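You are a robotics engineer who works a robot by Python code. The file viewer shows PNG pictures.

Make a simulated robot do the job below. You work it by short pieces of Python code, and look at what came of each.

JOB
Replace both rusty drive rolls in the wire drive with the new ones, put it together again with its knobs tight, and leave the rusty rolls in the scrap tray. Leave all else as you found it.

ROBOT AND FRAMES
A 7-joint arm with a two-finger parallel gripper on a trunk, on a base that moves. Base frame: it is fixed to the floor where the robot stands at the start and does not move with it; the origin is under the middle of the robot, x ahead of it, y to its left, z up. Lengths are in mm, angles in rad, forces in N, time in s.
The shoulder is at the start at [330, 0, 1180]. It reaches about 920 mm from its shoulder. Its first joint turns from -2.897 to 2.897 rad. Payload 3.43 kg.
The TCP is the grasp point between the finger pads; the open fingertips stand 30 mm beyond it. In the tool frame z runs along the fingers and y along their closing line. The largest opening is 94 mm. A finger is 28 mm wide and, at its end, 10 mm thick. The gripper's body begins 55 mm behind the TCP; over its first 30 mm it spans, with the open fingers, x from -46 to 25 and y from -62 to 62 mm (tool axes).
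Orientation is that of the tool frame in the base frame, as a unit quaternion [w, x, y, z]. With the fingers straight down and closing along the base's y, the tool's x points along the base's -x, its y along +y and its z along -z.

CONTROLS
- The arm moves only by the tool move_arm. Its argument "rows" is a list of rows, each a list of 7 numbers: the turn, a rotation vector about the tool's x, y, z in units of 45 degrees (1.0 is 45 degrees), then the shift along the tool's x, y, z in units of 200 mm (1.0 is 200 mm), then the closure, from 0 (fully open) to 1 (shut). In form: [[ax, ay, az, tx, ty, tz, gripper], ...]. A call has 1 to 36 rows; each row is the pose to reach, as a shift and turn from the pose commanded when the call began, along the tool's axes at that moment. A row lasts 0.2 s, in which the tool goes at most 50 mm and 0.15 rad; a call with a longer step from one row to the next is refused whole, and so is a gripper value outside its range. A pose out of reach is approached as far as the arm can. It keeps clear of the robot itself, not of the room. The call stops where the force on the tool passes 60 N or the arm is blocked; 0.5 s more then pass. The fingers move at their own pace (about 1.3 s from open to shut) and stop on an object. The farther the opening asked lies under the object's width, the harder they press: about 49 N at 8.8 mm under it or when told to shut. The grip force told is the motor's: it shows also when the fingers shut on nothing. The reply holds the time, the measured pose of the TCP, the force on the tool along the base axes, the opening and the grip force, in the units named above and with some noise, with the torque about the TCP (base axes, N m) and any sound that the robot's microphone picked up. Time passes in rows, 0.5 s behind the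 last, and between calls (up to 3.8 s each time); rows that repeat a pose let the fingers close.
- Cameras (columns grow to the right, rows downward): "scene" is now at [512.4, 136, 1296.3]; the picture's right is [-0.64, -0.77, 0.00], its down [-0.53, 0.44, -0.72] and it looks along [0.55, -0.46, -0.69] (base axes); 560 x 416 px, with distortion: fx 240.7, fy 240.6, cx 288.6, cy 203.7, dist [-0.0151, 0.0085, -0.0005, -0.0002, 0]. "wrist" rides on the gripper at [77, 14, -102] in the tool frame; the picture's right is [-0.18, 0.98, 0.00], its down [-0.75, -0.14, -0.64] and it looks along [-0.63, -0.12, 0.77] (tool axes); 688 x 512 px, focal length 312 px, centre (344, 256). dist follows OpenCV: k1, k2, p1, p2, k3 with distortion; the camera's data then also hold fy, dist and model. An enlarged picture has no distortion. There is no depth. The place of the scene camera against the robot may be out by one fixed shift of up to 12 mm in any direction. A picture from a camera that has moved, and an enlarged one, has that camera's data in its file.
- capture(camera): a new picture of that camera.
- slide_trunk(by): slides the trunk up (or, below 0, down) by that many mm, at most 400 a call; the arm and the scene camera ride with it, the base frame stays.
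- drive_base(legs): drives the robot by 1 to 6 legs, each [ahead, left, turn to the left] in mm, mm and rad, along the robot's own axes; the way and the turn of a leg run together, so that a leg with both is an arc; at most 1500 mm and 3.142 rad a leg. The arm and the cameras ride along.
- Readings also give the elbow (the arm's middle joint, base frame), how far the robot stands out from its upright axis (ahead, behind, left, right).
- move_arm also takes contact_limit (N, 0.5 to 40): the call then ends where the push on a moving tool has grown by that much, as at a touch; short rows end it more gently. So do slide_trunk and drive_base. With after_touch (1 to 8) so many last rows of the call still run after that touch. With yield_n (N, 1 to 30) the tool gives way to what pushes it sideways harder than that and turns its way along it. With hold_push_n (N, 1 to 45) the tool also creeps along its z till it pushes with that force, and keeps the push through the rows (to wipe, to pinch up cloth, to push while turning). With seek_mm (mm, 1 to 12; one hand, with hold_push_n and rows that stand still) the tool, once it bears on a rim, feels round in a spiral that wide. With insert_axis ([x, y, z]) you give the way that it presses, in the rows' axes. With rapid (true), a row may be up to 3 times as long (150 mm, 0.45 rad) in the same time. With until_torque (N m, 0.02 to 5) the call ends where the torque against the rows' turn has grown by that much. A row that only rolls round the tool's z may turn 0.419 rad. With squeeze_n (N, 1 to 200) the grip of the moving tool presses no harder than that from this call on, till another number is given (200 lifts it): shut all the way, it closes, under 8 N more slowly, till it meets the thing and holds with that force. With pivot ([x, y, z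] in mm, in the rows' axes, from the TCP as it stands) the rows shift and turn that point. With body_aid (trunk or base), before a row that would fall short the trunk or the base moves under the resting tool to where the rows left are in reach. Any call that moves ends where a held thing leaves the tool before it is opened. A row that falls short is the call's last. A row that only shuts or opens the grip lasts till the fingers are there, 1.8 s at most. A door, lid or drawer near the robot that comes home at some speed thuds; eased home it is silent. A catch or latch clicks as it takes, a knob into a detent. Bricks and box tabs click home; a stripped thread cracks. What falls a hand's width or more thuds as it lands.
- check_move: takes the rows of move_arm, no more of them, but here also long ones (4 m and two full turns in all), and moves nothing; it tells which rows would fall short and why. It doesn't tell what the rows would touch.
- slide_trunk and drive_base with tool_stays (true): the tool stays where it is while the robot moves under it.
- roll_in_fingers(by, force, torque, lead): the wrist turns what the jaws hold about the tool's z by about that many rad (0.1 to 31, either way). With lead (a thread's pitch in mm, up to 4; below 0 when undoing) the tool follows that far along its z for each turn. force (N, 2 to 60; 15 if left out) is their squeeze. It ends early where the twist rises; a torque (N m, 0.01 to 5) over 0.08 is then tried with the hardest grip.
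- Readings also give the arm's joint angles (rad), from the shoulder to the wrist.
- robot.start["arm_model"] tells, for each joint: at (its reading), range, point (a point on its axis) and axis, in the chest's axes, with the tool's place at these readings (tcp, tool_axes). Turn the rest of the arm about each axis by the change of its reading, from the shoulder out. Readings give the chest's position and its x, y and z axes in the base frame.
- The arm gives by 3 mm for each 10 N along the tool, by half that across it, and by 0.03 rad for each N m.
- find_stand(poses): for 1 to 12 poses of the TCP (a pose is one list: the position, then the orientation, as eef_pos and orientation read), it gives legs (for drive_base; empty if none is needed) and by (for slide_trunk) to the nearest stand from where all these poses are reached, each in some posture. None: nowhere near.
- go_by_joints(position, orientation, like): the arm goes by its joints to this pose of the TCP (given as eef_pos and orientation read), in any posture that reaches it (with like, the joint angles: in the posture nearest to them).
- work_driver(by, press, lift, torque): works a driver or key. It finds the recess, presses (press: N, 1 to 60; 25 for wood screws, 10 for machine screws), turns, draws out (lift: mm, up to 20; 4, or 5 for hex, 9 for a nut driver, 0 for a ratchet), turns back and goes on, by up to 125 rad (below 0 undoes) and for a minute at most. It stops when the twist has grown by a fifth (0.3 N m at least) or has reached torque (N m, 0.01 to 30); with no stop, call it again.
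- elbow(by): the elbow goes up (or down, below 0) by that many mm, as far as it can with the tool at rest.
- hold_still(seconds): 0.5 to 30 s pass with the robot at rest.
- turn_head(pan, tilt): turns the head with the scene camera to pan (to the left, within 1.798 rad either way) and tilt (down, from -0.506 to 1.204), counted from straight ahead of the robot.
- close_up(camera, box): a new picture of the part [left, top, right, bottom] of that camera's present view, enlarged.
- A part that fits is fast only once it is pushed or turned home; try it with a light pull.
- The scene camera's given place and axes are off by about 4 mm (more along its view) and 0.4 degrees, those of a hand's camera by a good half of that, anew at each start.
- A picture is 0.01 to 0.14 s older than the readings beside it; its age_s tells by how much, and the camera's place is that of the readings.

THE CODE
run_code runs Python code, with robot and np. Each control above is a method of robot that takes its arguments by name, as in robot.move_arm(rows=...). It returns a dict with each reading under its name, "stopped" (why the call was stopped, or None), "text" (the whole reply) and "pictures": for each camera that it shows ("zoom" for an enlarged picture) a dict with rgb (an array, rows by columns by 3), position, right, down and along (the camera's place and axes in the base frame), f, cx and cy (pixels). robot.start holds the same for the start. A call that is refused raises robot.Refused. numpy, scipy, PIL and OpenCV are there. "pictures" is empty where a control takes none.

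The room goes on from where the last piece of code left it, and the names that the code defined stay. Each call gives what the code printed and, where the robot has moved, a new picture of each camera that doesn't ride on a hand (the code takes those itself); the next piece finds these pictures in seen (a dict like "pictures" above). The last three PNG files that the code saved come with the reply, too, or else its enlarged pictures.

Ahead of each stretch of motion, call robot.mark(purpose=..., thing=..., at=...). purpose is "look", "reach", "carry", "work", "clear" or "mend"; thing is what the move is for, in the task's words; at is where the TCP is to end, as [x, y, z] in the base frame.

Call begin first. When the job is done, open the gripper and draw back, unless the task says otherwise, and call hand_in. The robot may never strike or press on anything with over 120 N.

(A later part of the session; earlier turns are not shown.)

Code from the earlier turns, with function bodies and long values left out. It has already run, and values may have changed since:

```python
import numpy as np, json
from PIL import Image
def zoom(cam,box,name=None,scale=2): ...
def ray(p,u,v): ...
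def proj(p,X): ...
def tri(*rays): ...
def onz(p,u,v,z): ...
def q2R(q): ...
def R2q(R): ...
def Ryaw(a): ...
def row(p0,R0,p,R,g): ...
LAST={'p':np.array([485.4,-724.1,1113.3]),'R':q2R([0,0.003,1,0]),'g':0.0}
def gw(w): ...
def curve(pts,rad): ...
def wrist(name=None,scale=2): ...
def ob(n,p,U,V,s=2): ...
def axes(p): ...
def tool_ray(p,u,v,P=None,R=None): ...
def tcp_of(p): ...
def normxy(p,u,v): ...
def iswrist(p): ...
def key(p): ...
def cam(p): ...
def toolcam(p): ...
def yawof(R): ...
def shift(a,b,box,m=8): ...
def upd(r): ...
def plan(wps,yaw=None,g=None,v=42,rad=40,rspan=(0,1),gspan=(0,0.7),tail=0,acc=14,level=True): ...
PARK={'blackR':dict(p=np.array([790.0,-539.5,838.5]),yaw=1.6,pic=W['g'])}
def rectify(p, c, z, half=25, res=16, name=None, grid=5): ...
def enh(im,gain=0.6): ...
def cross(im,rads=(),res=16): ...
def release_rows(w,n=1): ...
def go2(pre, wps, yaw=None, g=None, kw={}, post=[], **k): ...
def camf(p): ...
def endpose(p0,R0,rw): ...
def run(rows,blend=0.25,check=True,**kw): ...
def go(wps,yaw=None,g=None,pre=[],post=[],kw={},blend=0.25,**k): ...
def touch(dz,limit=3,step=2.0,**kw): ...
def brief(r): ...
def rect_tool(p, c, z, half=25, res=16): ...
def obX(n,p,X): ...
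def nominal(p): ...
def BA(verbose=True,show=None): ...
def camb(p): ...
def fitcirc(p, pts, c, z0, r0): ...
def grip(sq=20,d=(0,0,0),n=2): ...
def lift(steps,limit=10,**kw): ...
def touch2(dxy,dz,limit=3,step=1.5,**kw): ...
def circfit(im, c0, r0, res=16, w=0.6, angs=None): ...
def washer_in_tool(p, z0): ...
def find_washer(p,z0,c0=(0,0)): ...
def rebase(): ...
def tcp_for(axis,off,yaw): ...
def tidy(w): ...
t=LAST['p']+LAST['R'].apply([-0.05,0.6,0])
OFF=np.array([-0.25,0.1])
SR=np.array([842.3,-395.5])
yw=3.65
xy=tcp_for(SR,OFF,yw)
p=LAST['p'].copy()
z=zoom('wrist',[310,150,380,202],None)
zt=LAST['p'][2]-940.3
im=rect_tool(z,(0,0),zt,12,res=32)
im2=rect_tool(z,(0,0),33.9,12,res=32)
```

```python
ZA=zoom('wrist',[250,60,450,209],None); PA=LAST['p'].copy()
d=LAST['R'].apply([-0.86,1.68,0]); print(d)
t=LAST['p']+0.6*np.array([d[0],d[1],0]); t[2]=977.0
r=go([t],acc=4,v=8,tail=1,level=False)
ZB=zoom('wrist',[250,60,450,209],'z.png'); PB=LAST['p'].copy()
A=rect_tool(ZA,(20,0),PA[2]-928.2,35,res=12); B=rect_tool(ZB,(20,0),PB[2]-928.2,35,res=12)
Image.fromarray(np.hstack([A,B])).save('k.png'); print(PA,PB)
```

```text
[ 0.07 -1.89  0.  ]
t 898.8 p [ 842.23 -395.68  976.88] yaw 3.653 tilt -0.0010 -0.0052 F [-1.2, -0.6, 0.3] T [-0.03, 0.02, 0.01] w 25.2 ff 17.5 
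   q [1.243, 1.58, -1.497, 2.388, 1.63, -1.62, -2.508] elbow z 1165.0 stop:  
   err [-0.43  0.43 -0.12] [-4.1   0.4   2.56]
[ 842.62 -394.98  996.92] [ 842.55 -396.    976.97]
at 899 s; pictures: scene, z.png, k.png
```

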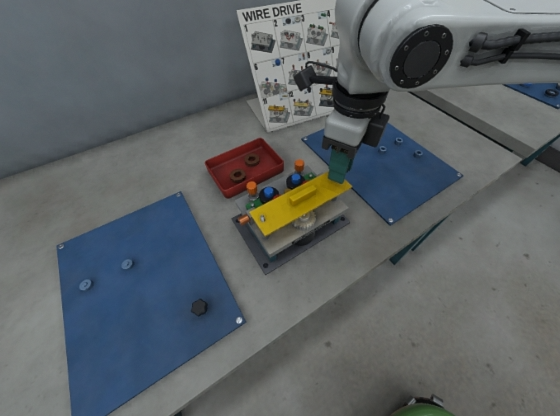

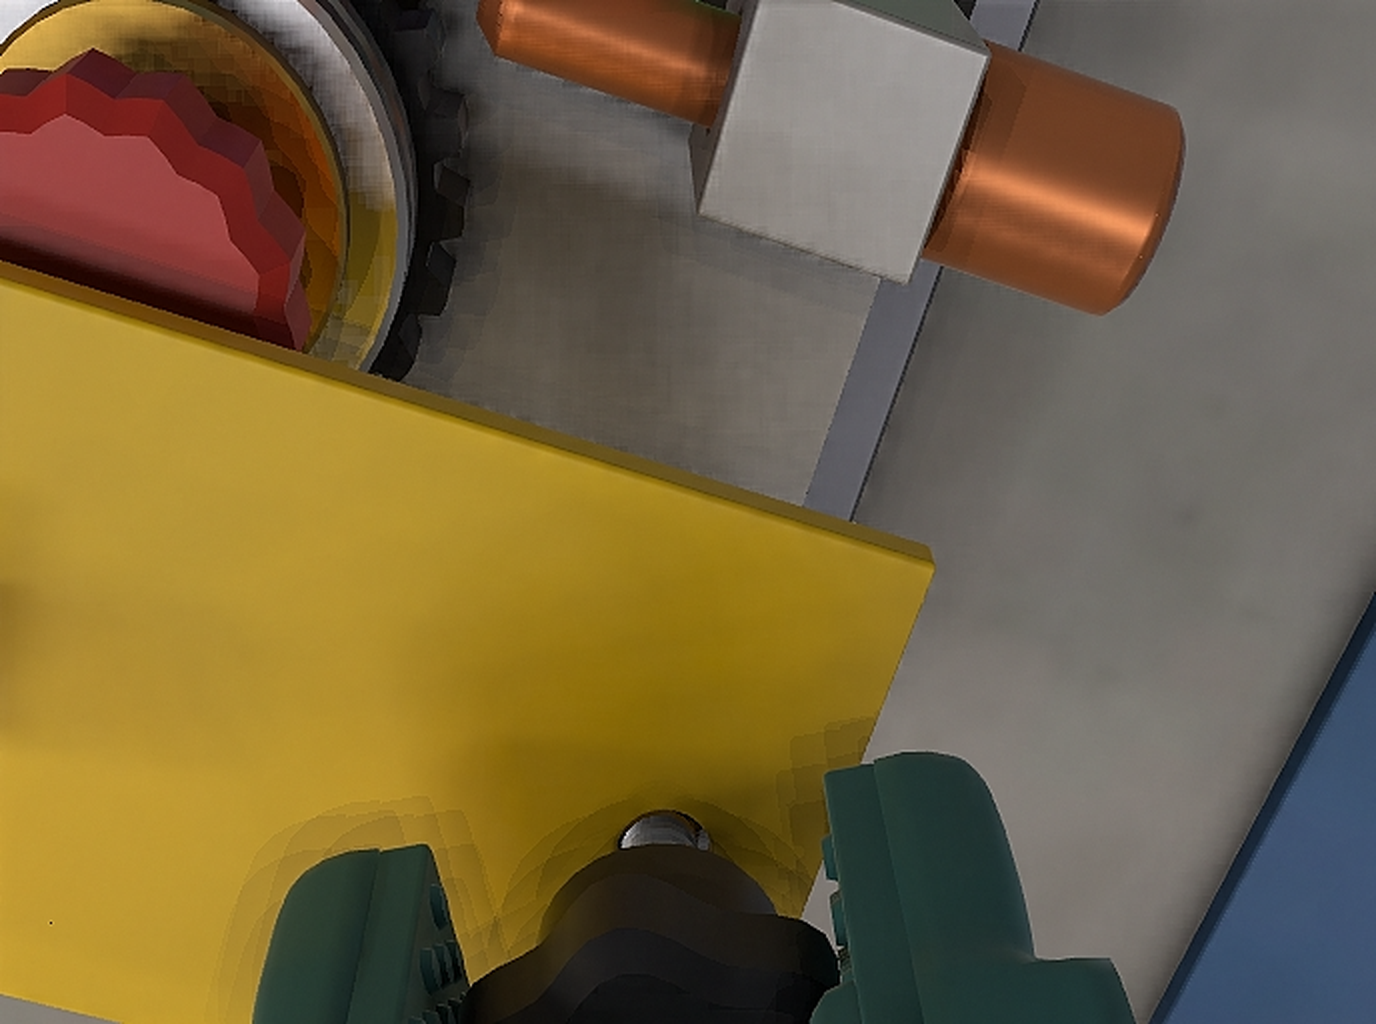

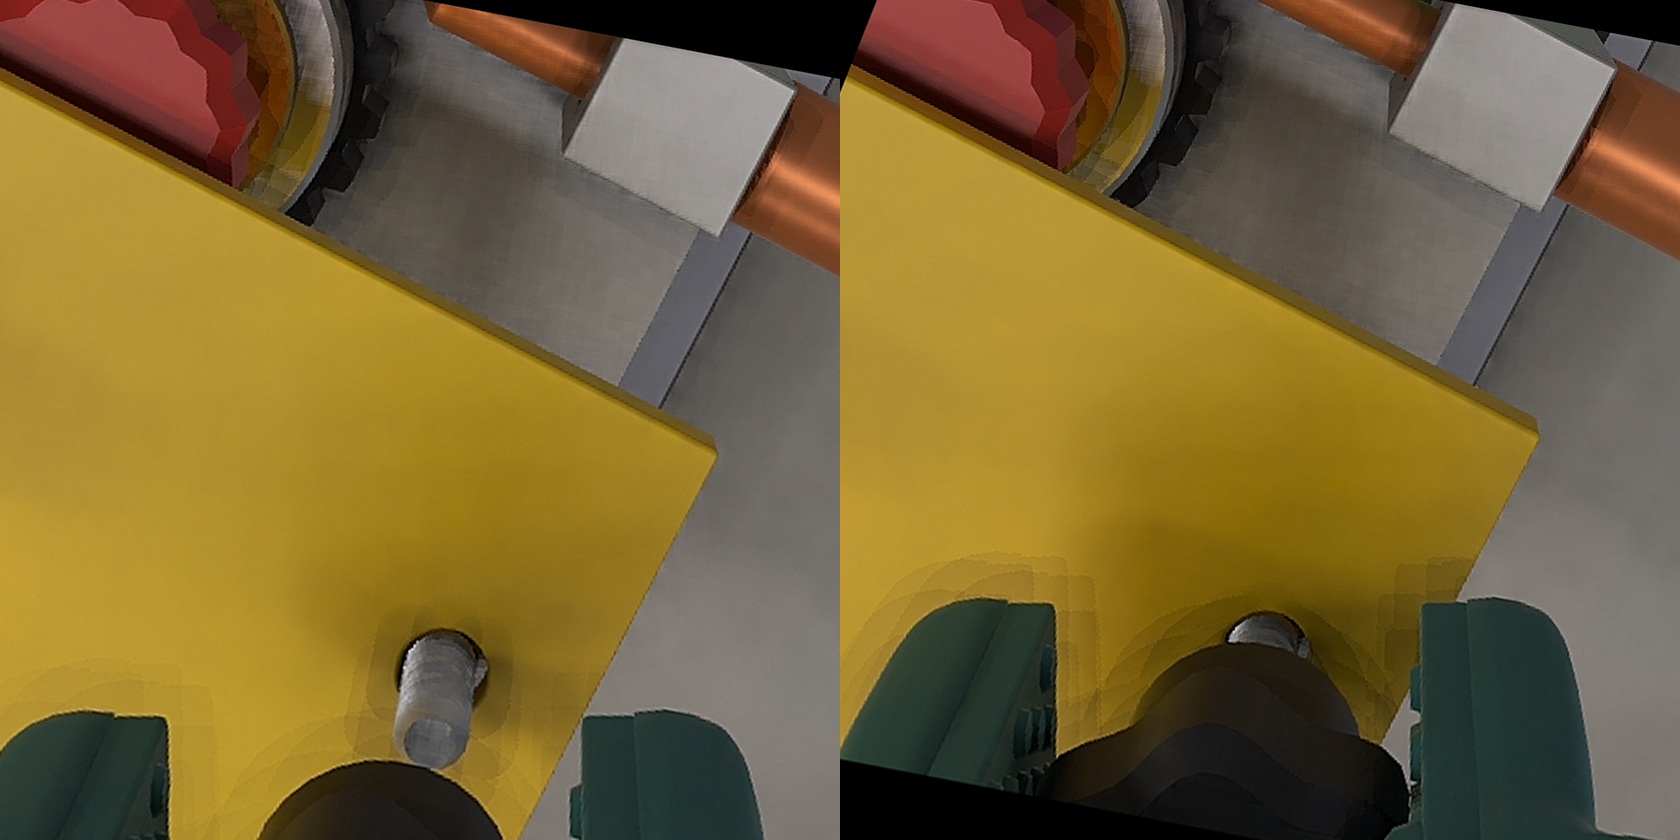

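```python
d=LAST['R'].apply([0.4,0.1,0]); p=LAST['p'].copy()
rows=[row(p,LAST['R'],p+[d[0]*min(1,(i+1)/2),d[1]*min(1,(i+1)/2),-1.5*(i+1)],LAST['R'],1.0) for i in range(10)]
r=run(rows,check=False,contact_limit=4)
ZC=zoom('wrist',[250,60,450,209],'z.png')
zoom('scene',[300,160,360,205],'a.png'); print(LAST['p'])
```

```text
t 901.0 p [ 842.33 -395.14  967.55] yaw 3.652 tilt -0.0019 -0.0041 F [-1.4, 0.2, 2.6] T [0.03, 0.0, 0.0] w 25.2 ff 17.3 
   q [1.243, 1.562, -1.539, 2.388, 1.588, -1.604, -2.51] elbow z 1160.1 stop: stopped in row 8: the force on the tool changed by as much as was asked; the commanded pose now lies on the row's line, as far along as the tool got 
[ 842.33 -395.14  967.55]
at 901 s; pictures: scene, z.png, a.png
```

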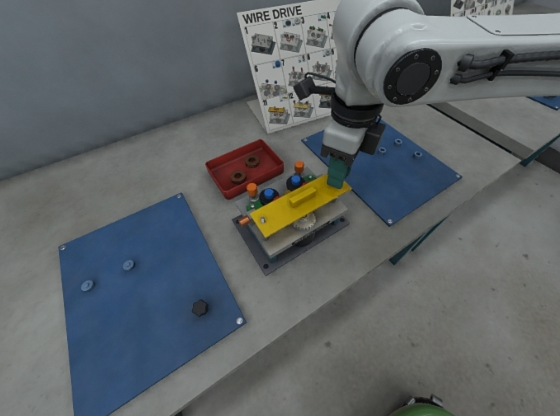

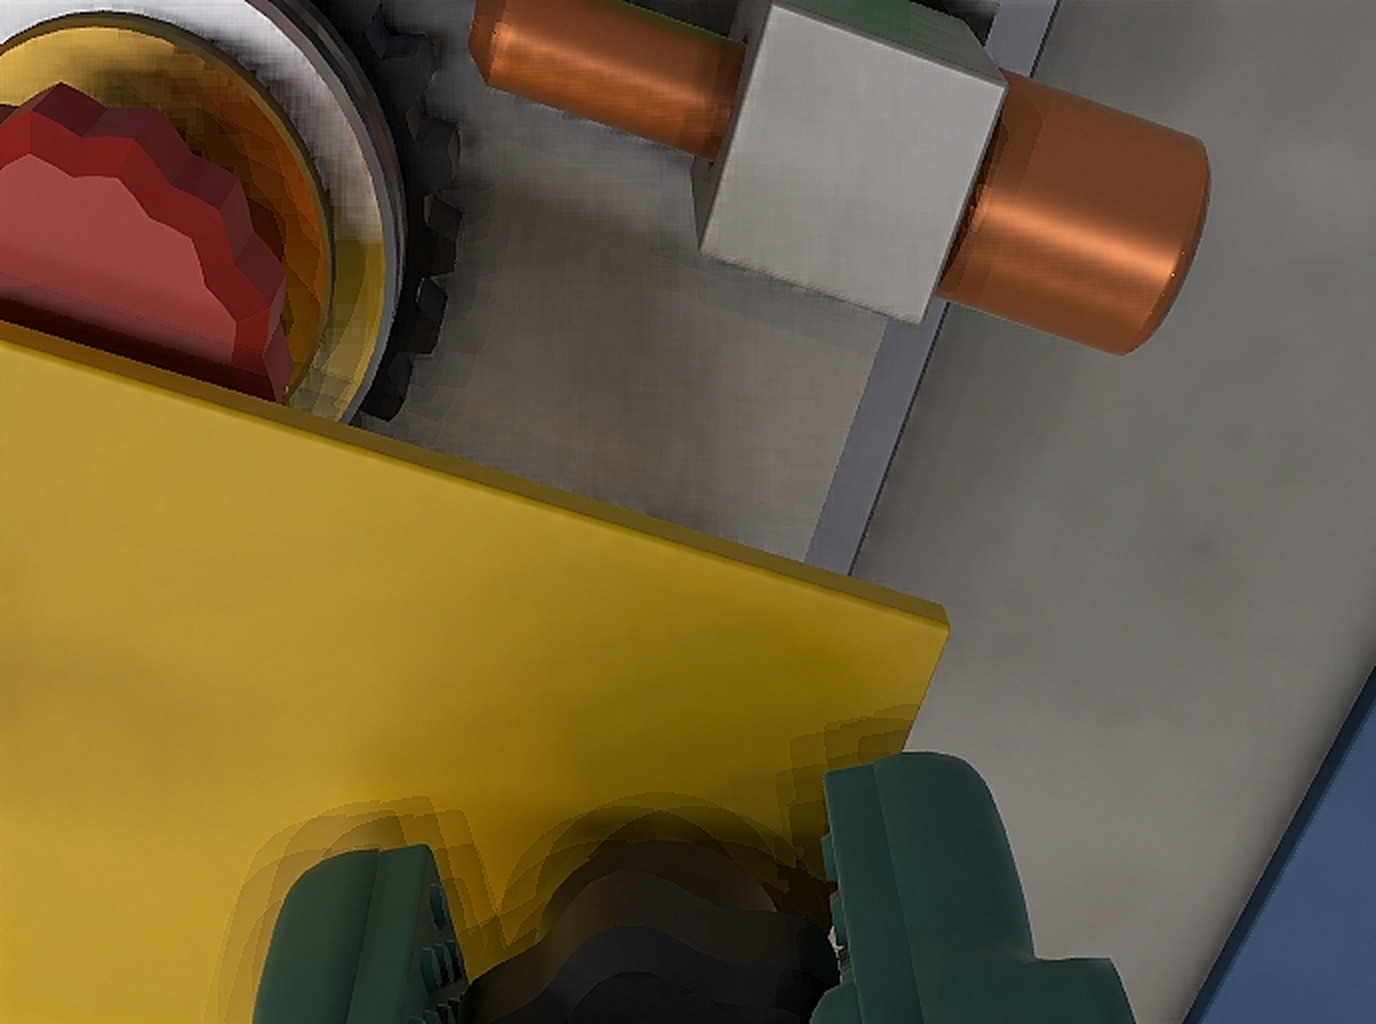

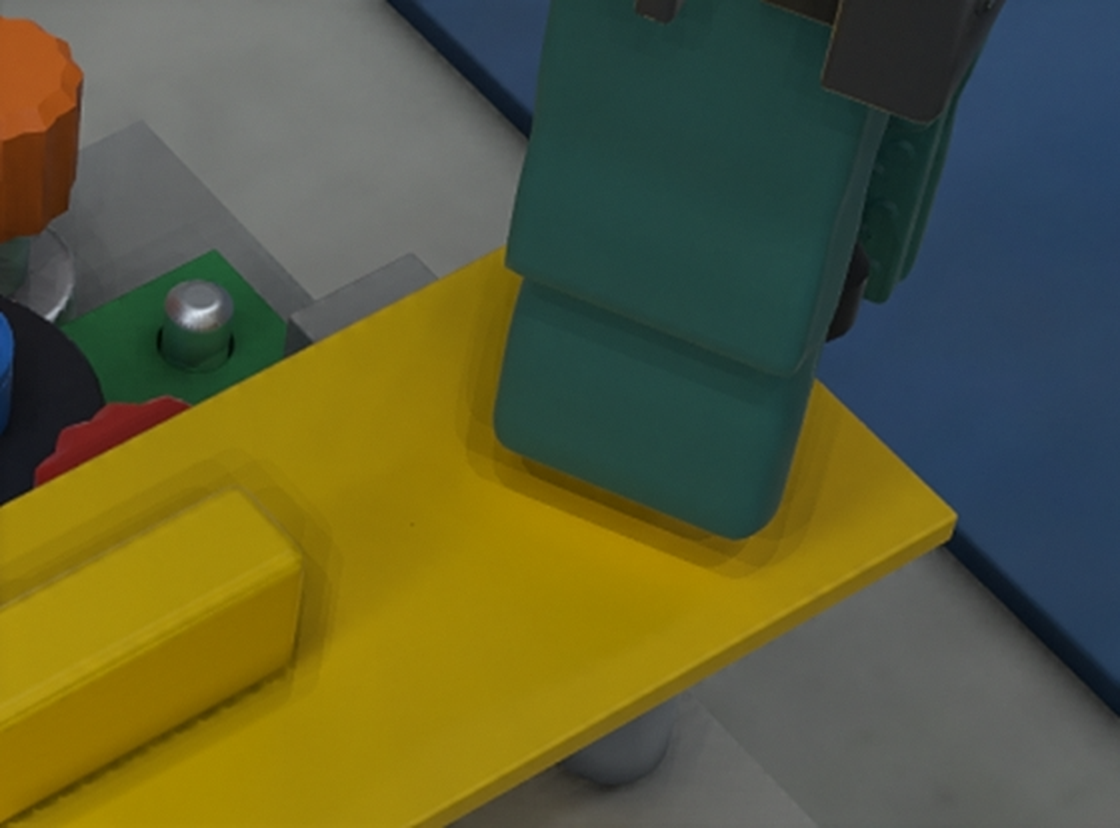

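```python
robot.mark(purpose='work',thing='right black knob',at=[842.4,-395.4,962.0])
r=upd(robot.roll_in_fingers(by=31,force=20,torque=0.45,lead=1.0)); brief(r); print(r['text'])
LAST['g']=gw(r['gripper_width'])
z=zoom('wrist',[280,150,420,254],'z.png')
zoom('scene',[300,160,360,205],'a.png')
```

```text
t 961.5 p [ 841.51 -395.86  964.56] yaw -1.406 tilt -0.0115 0.0021 F [-0.1, 0.1, 0.3] T [0.0, 0.02, 0.02] w 38.9 ff 0.0 
   q [1.187, 1.187, -1.326, 2.382, 1.478, -2.012, 2.531] elbow z 1031.8 stop:  {'mean force': [-0.41, 0.34, -0.75], 'fingers rolled': 20.769, 'strokes': 7}
clock: 961.5
eef_pos: [841.5, -396.1, 964.8]
orientation: [-0.005, 0.646, 0.763, -0.002]
ft_force: [-0.1, 0.1, 0.3]
mean force: [-0.41, 0.34, -0.75]
torque: [0.0, 0.02, 0.02]
gripper_width: 38.9
finger_force: 0.0
joint angles: [1.187, 1.187, -1.326, 2.382, 1.478, -2.012, 2.531]
elbow: [621.3, -620.2, 1031.8]
trunk travel left (down, up): [-359.0, 251.0]
robot x, y, heading: [128.4, -309.9, -0.006]
stands out: [766.0, 450.0, 347.0, 389.0]
chest position: [459.8, -312.4, 1162.4]
chest axes: [[1.0, -0.0045, -0.0002], [0.0045, 1.0, 0.0], [0.0002, 0.0, 1.0]]
head pan, tilt: [-0.552, 0.948]
fingers rolled: 20.769
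strokes: 7
at 962 s; pictures: scene, z.png, a.png
```

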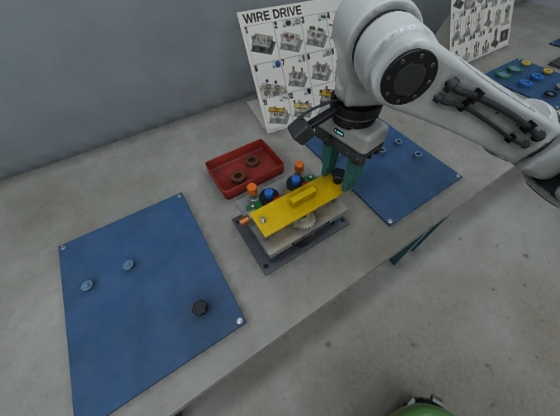

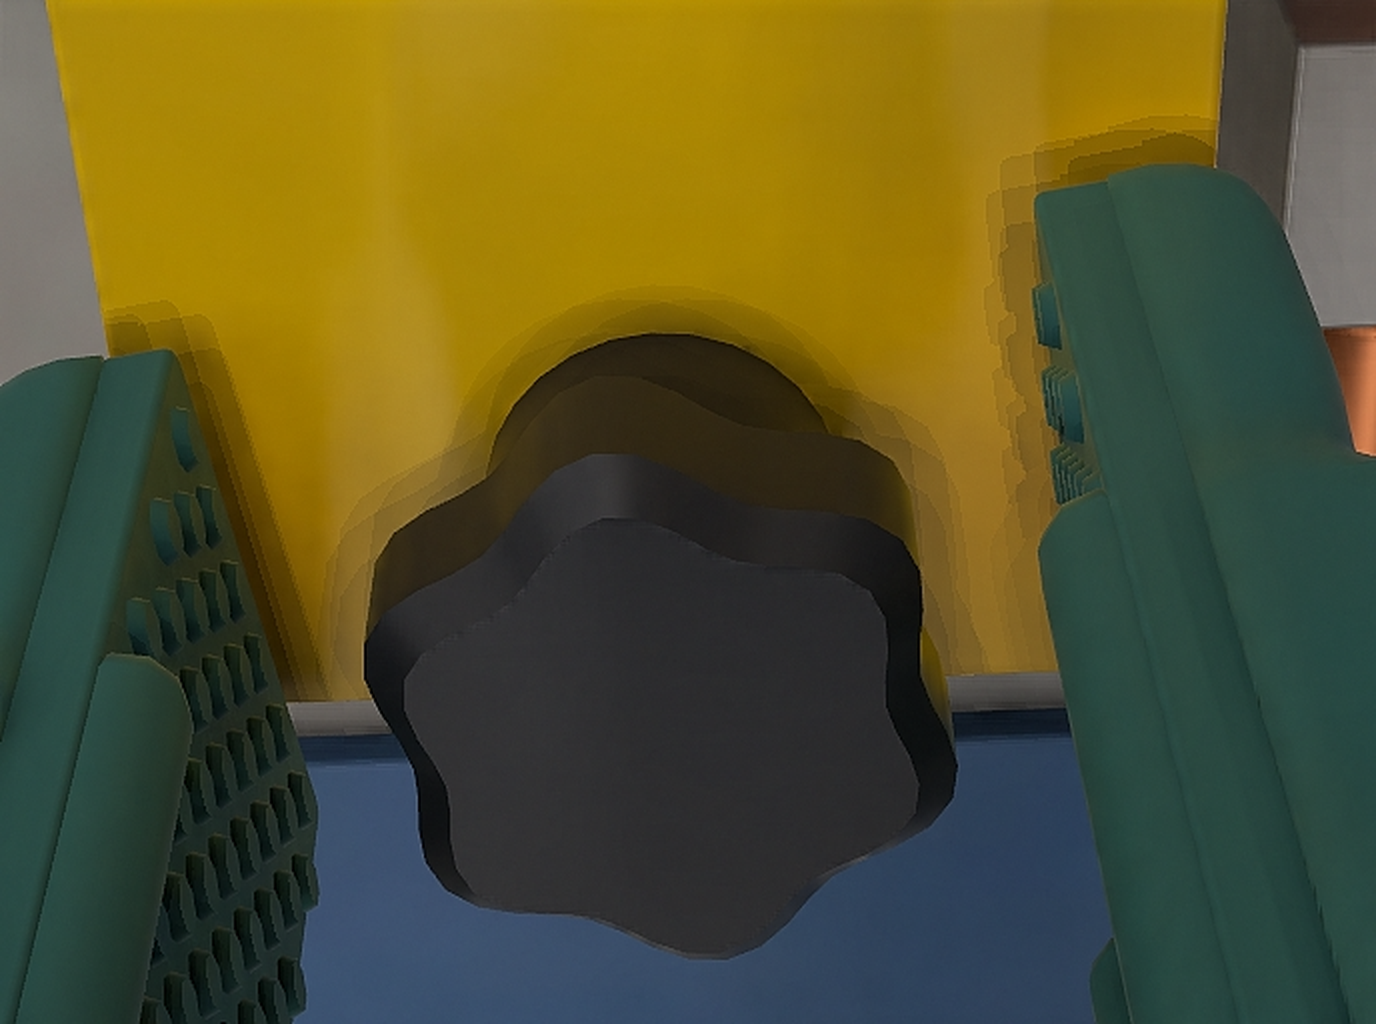

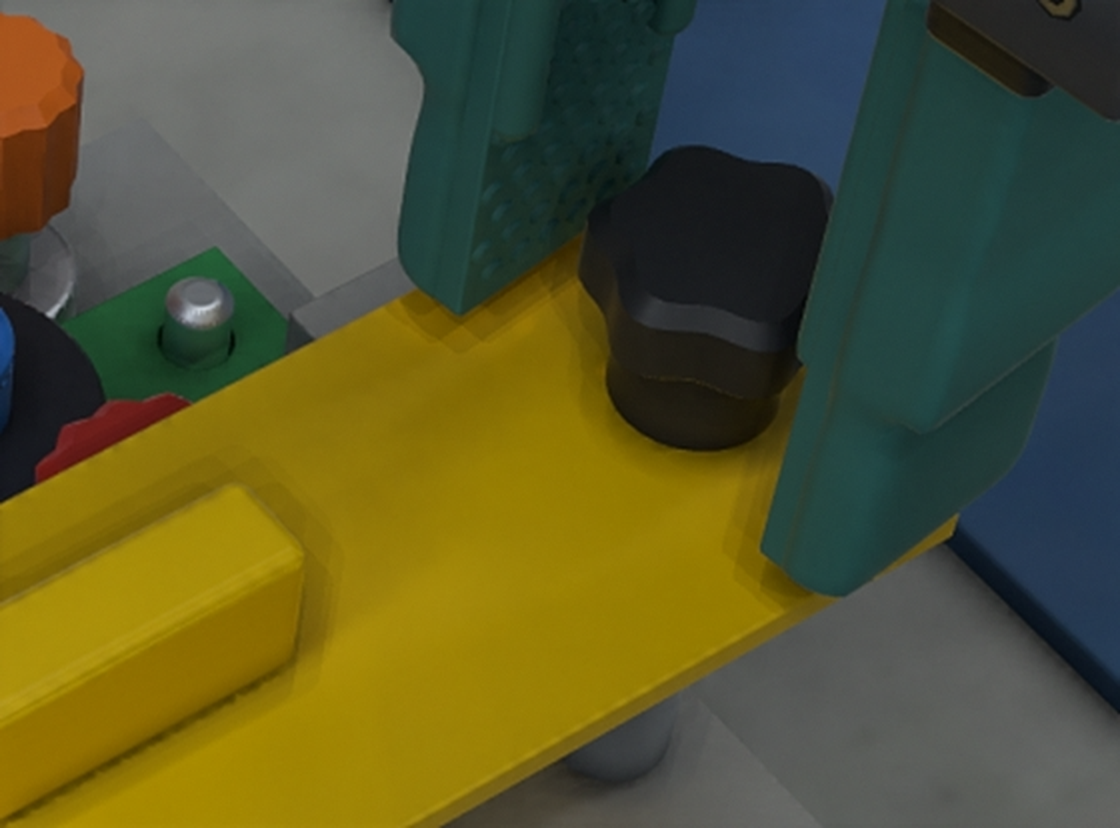

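```python
tidy(22)
r=upd(robot.roll_in_fingers(by=15,force=20,torque=0.45,lead=1.0)); brief(r); print(r['text'])
LAST['g']=gw(r['gripper_width'])
z=zoom('wrist',[280,150,420,254],'z.png')
zoom('scene',[300,160,360,205],'a.png')
```

```text
t 963.1 p [ 841.52 -395.66  964.25] yaw -1.406 tilt -0.0125 0.0010 F [0.0, -0.7, -0.7] T [-0.04, 0.01, -0.01] w 38.9 ff 0.1 
   q [1.234, 1.733, -1.642, 2.382, 1.644, -1.408, 2.536] elbow z 1223.9 stop:  
t 963.6 p [ 842.33 -395.7   963.89] yaw -1.405 tilt -0.0004 0.0057 F [0.3, 0.0, 0.2] T [0.04, 0.0, -0.02] w 38.9 ff 0.1 
   q [1.244, 1.728, -1.641, 2.389, 1.63, -1.403, 2.536] elbow z 1222.0 stop:  
   err [ 1.09 -0.06 -0.36] [5.72 0.42 0.69]
t 1010.0 p [ 843.85 -395.1   961.71] yaw 0.735 tilt 0.0042 0.0077 F [-0.2, 1.0, 0.5] T [0.03, 0.0, 0.02] w 40.0 ff 0.2 
   q [1.23, 1.33, -1.431, 2.389, 1.503, -1.833, 0.394] elbow z 1081.6 stop: the twist at the wrist rose to the torque asked for {'mean force': [-0.29, 0.14, 0.08], 'fingers rolled': 7.086, 'strokes': 5}
clock: 1010.0
eef_pos: [843.9, -394.8, 961.9]
orientation: [0.003, -0.359, 0.933, 0.003]
ft_force: [-0.2, 1.0, 0.5]
mean force: [-0.29, 0.14, 0.08]
torque: [0.03, 0.0, 0.02]
gripper_width: 40.0
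finger_force: 0.2
joint angles: [1.23, 1.33, -1.431, 2.389, 1.503, -1.833, 0.394]
elbow: [612.0, -641.9, 1081.6]
trunk travel left (down, up): [-360.0, 250.0]
robot x, y, heading: [128.4, -309.9, -0.006]
stands out: [765.0, 450.0, 347.0, 405.0]
chest position: [459.8, -312.4, 1163.4]
chest axes: [[1.0, -0.0045, -0.0002], [0.0045, 1.0, 0.0], [0.0002, 0.0, 1.0]]
head pan, tilt: [-0.552, 0.948]
fingers rolled: 7.086
strokes: 5
stopped: the twist at the wrist rose to the torque asked for
at 1010 s; pictures: scene, z.png, a.png
```

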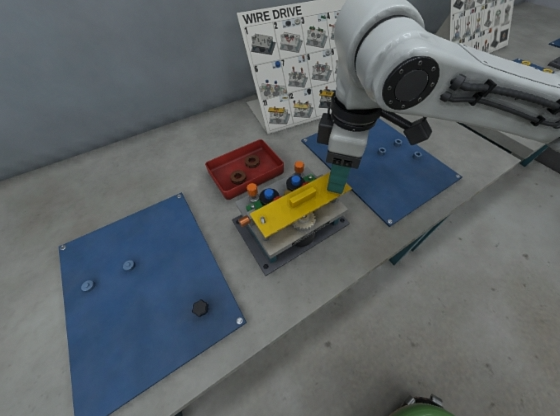

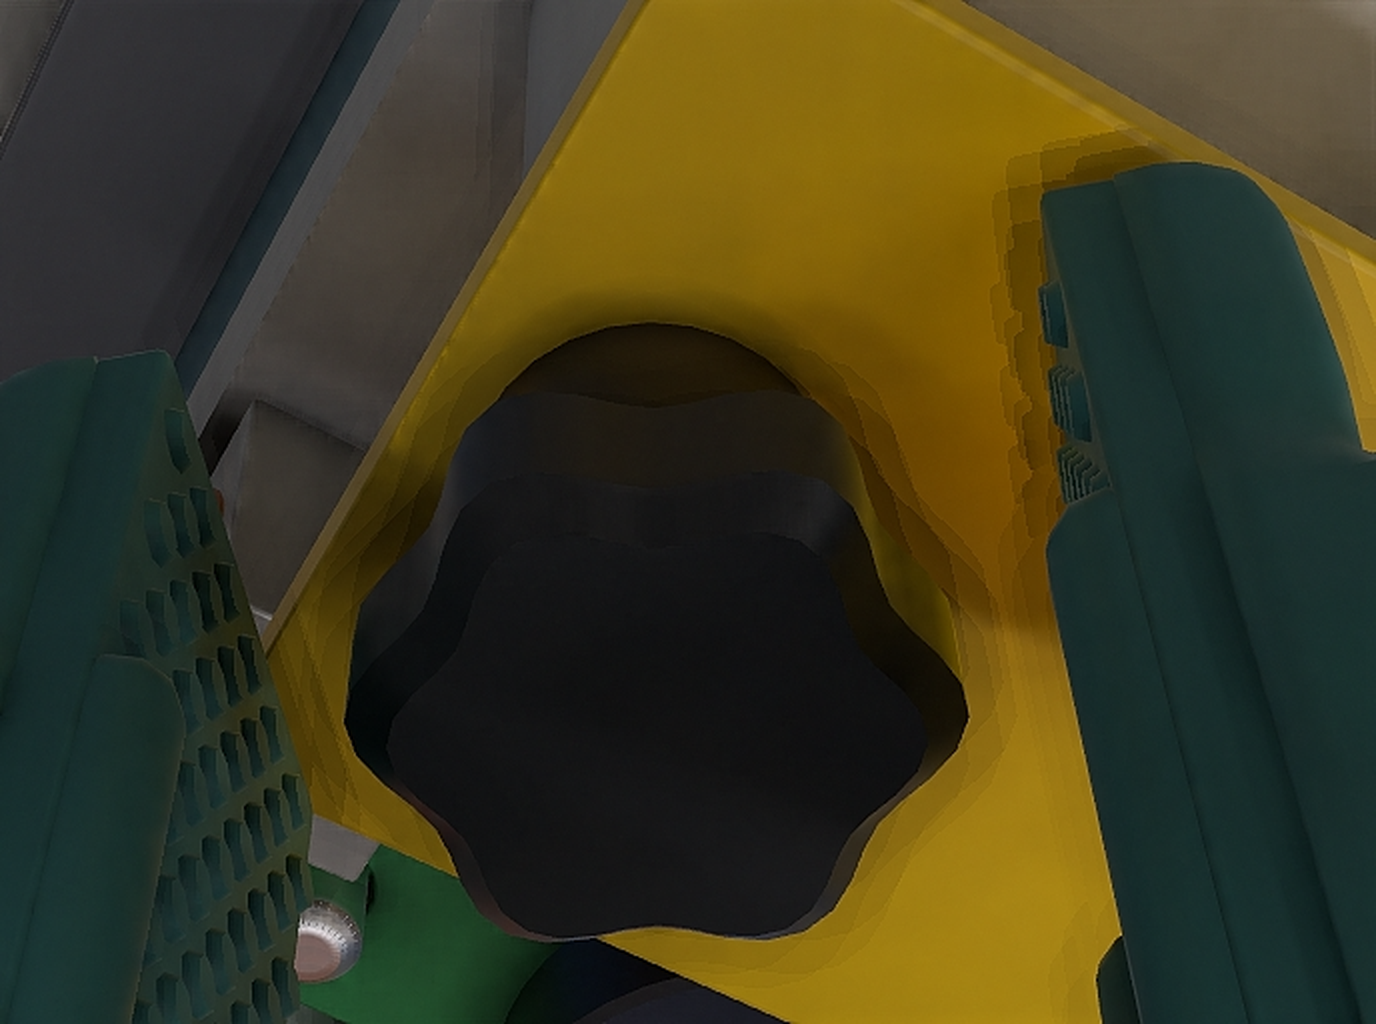

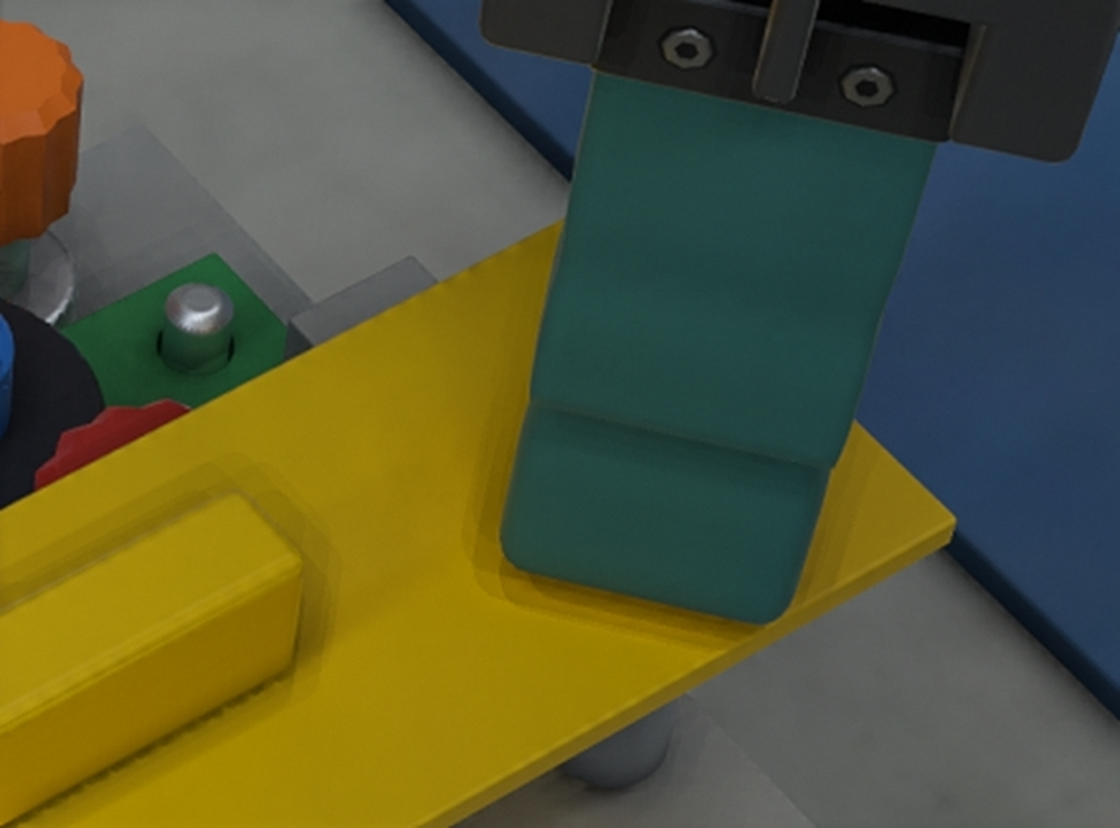

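```python
pk=PARK['blackL']
if 'pic' in pk:
    im=rect_tool(pk['pic'],(0,0),11.0,25); Image.fromarray(cross(enh(im),[12.1])).save('k0.png')
zs=zoom('scene',[180,292,220,322],None)
im=rectify(camf(zs),(799.7,-79.3),827.3,25); Image.fromarray(cross(enh(im),[12.1])).save('k1.png')
```

```text
at 1010 s; pictures: k0.png, k1.png
```

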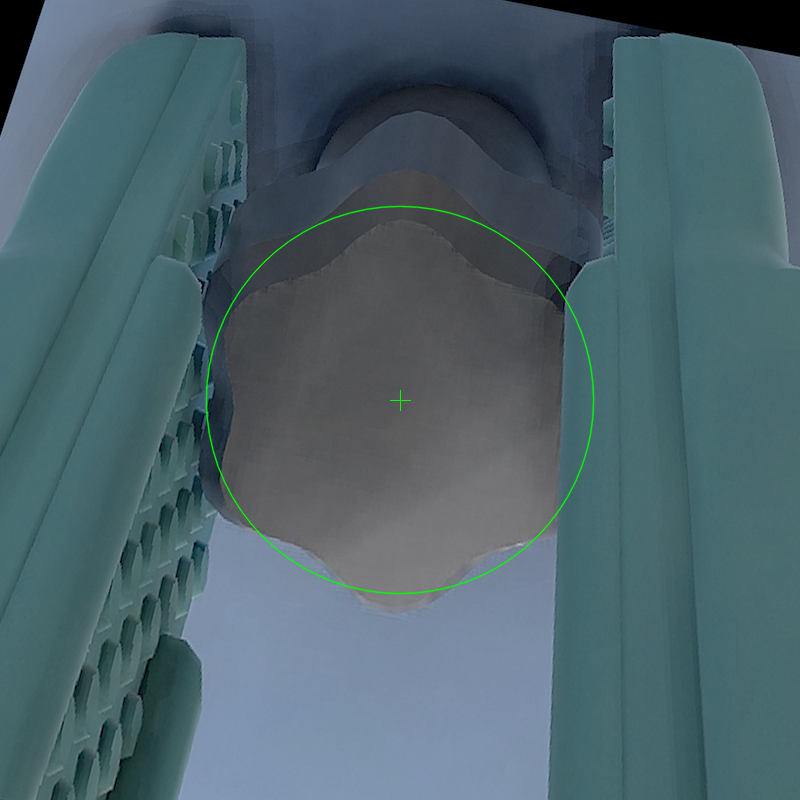

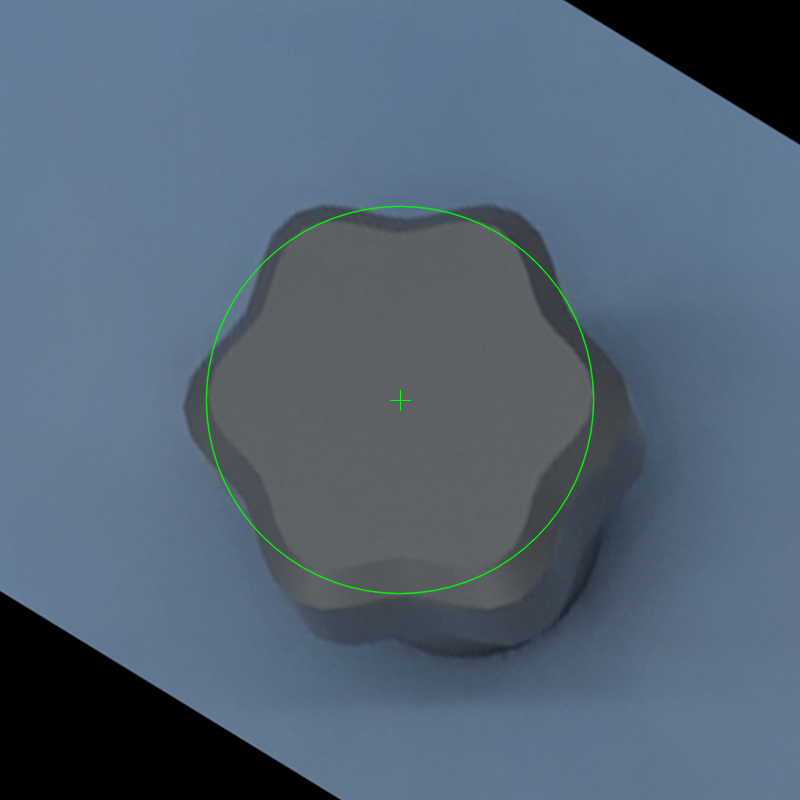

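```python
KL=np.array([799.4,-79.0]); p=LAST['p'].copy()
robot.mark(purpose='reach',thing='left black knob',at=[float(KL[0]),float(KL[1]),838.5])
r=go([p+[0,0,58],(KL[0]+10,KL[1]-75,1005),(KL[0],KL[1],935),(KL[0],KL[1],864)],yaw=2.62,g=gw(42),rspan=(0.07,0.9),rad=35,acc=8,tail=1)
z=zoom('wrist',[270,130,430,249],None)
zs=zoom('scene',[300,160,360,205],'a.png')
print(LAST['p'],LAST['m'],LAST['yaw'])
im=rect_tool(z,(0,0),LAST['p'][2]-827.3,25)
Image.fromarray(cross(enh(im),[12.1])).save('k.png')
im=rectify(camf(zs),(842.5,-395.7),950.8,25); Image.fromarray(cross(enh(im),[12.1])).save('k1.png')
```

```text
t 1014.9 p [798.06 -78.75 864.85] yaw 2.621 tilt 0.0047 -0.0032 F [-0.9, -0.2, 0.2] T [-0.01, -0.01, -0.02] w 41.7 ff 0.0 
   q [0.403, 1.388, -1.778, 2.281, 1.293, -1.541, -0.724] elbow z 1090.4 stop:  
   err [-1.34  0.25  0.85] [-3.18 -4.66  1.01]
[799.07 -78.94 864.21] [798.06 -78.75 864.85] 2.6202518408848454
at 1015 s; pictures: scene, a.png, k.png, k1.png
```

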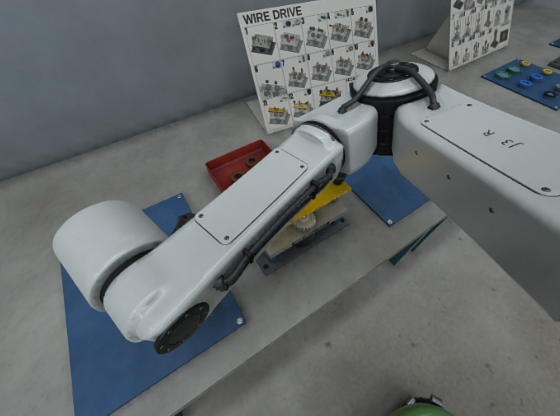

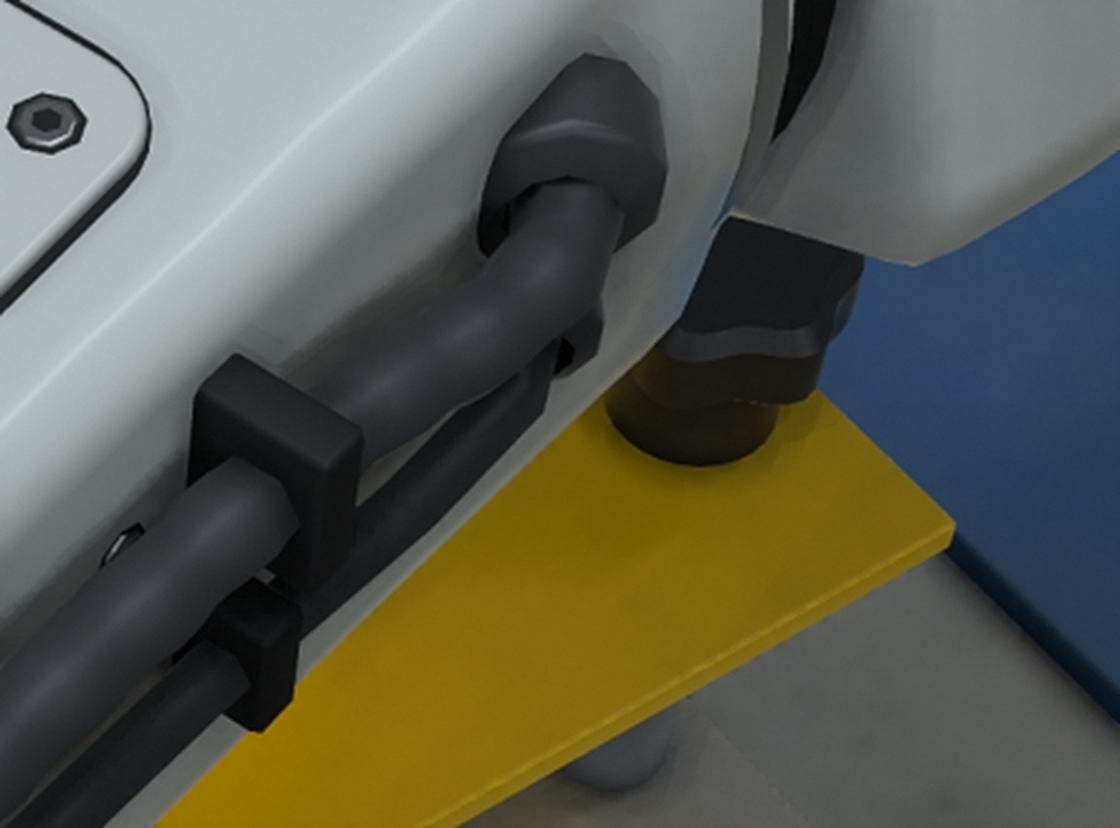

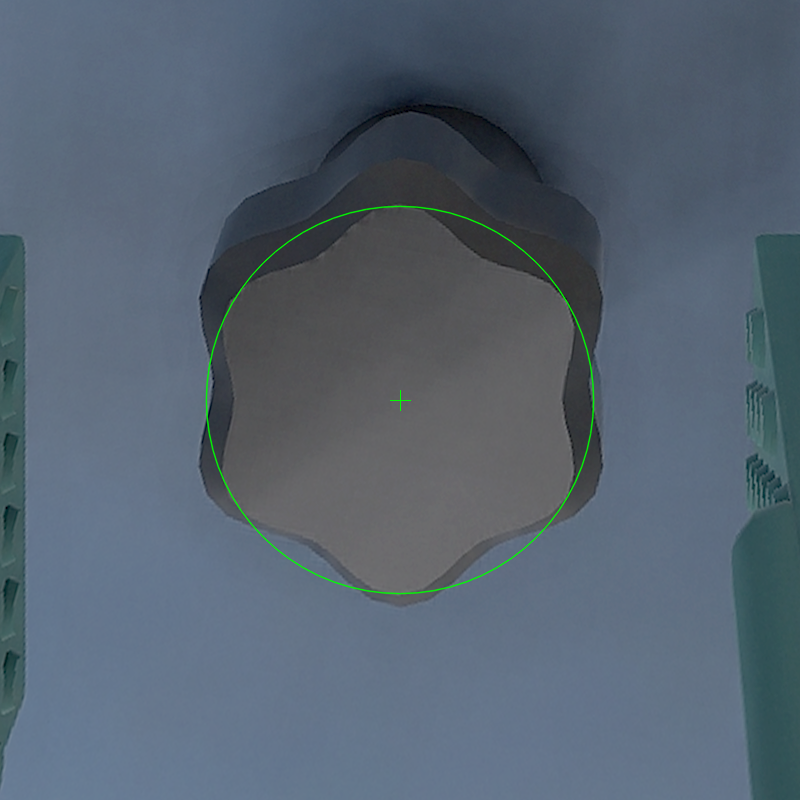

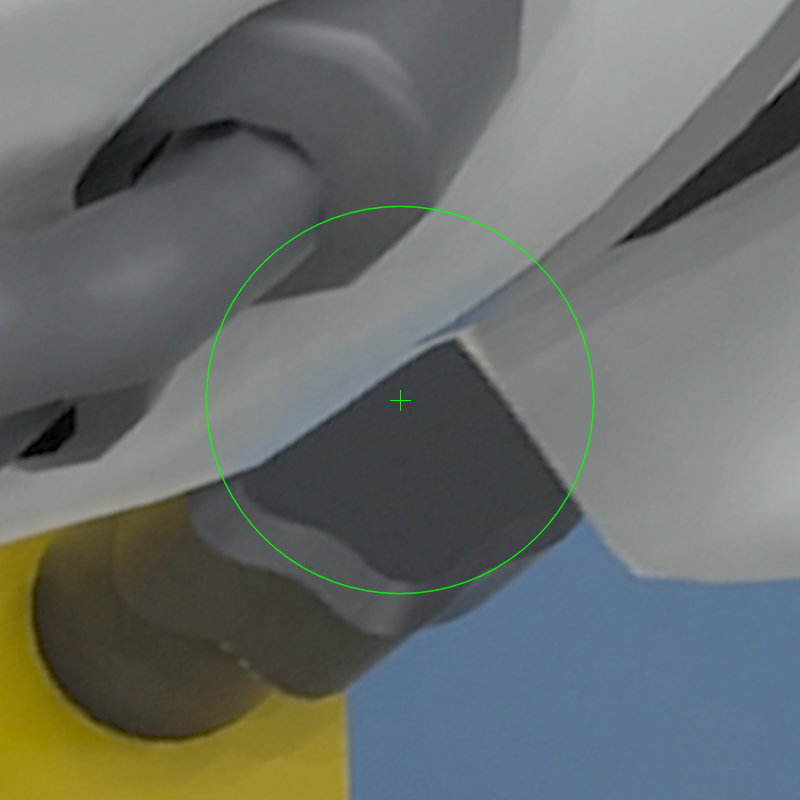

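```python
t=LAST['p'].copy(); t[2]=838.6
r=go([t],acc=6,tail=1,post=[1.0,1.0],kw=dict(squeeze_n=20))
z=zoom('wrist',[280,170,420,274],None)
im=rect_tool(z,(0,0),LAST['p'][2]-827.3,25)
Image.fromarray(cross(enh(im),[12.1])).save('k.png')
im2=rect_tool(z,(0,0),33.9,12,res=32)
print(circfit(im2,(-0.25,0.1),9.0,res=32,w=0.8,angs=np.arange(-50,51,3)))
HK=z; print(LAST['p'],LAST['m'],LAST['yaw'])
```

```text
t 1017.7 p [798.46 -79.57 838.61] yaw 2.624 tilt -0.0040 0.0017 F [-0.6, 0.5, 1.1] T [0.02, 0.02, 0.0] w 25.3 ff 18.8 
   q [0.408, 1.347, -1.829, 2.253, 1.239, -1.515, -0.744] elbow z 1074.0 stop:  {'mean force': [-0.2, 0.0, 0.45]}
   err [-0.61 -0.64  0.01] [1.7  4.03 3.26]
[-0.24 -0.11  8.97  0.03]
[798.91 -79.1  838.6 ] [798.46 -79.57 838.61] 2.6210656113921433
at 1018 s; pictures: scene, k.png
```

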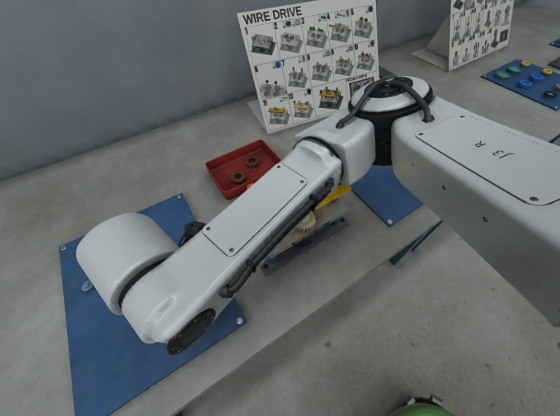

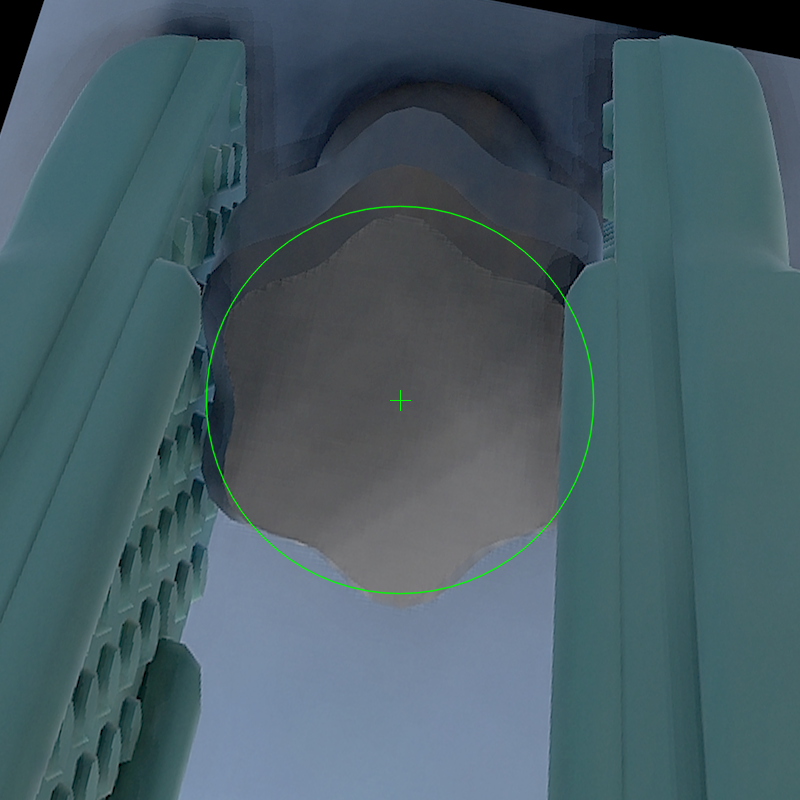

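```python
OFF=np.array([-0.3,-0.1]); SL=np.array([838.3,-235.7]); yw=4.2
xy=tcp_for(SL,OFF,yw); p=LAST['p'].copy()
robot.mark(purpose='carry',thing='left black knob',at=[float(xy[0]),float(xy[1]),967.0])
r=go([p+[0,0,172],(xy[0],xy[1],1025),(xy[0],xy[1],998)],yaw=yw,rspan=(0.06,0.92),rad=40,acc=8,tail=1)
z=zoom('wrist',[310,150,380,202],None)
ZA=zoom('wrist',[250,60,450,209],'z.png'); PA=LAST['p'].copy()
print(LAST['p'],LAST['m'],LAST['yaw'])
im=rect_tool(z,(0,0),LAST['p'][2]-940.3,12,res=32)
Image.fromarray(cross(im.copy(),[2.0,3.0],res=32)).save('k.png')
im2=rect_tool(z,(0,0),33.9,12,res=32)
print(circfit(im2,(-0.25,0.1),9.0,res=32,w=0.8,angs=np.arange(-60,61,3)))
```

```text
t 1021.8 p [ 836.47 -234.14  998.03] yaw 4.198 tilt 0.0048 -0.0033 F [-0.2, -0.4, 0.5] T [-0.02, 0.04, 0.0] w 25.3 ff 19.2 
   q [0.824, 1.508, -1.414, 2.41, 1.641, -1.724, -2.618] elbow z 1150.2 stop:  
   err [-2.06  1.35  0.03] [-3.34 -4.78 -1.69]
[ 838.02 -235.15  998.01] [ 836.47 -234.14  998.03] 4.199576933622625
[-0.28 -0.11  9.07  0.01]
at 1022 s; pictures: scene, z.png, k.png
```

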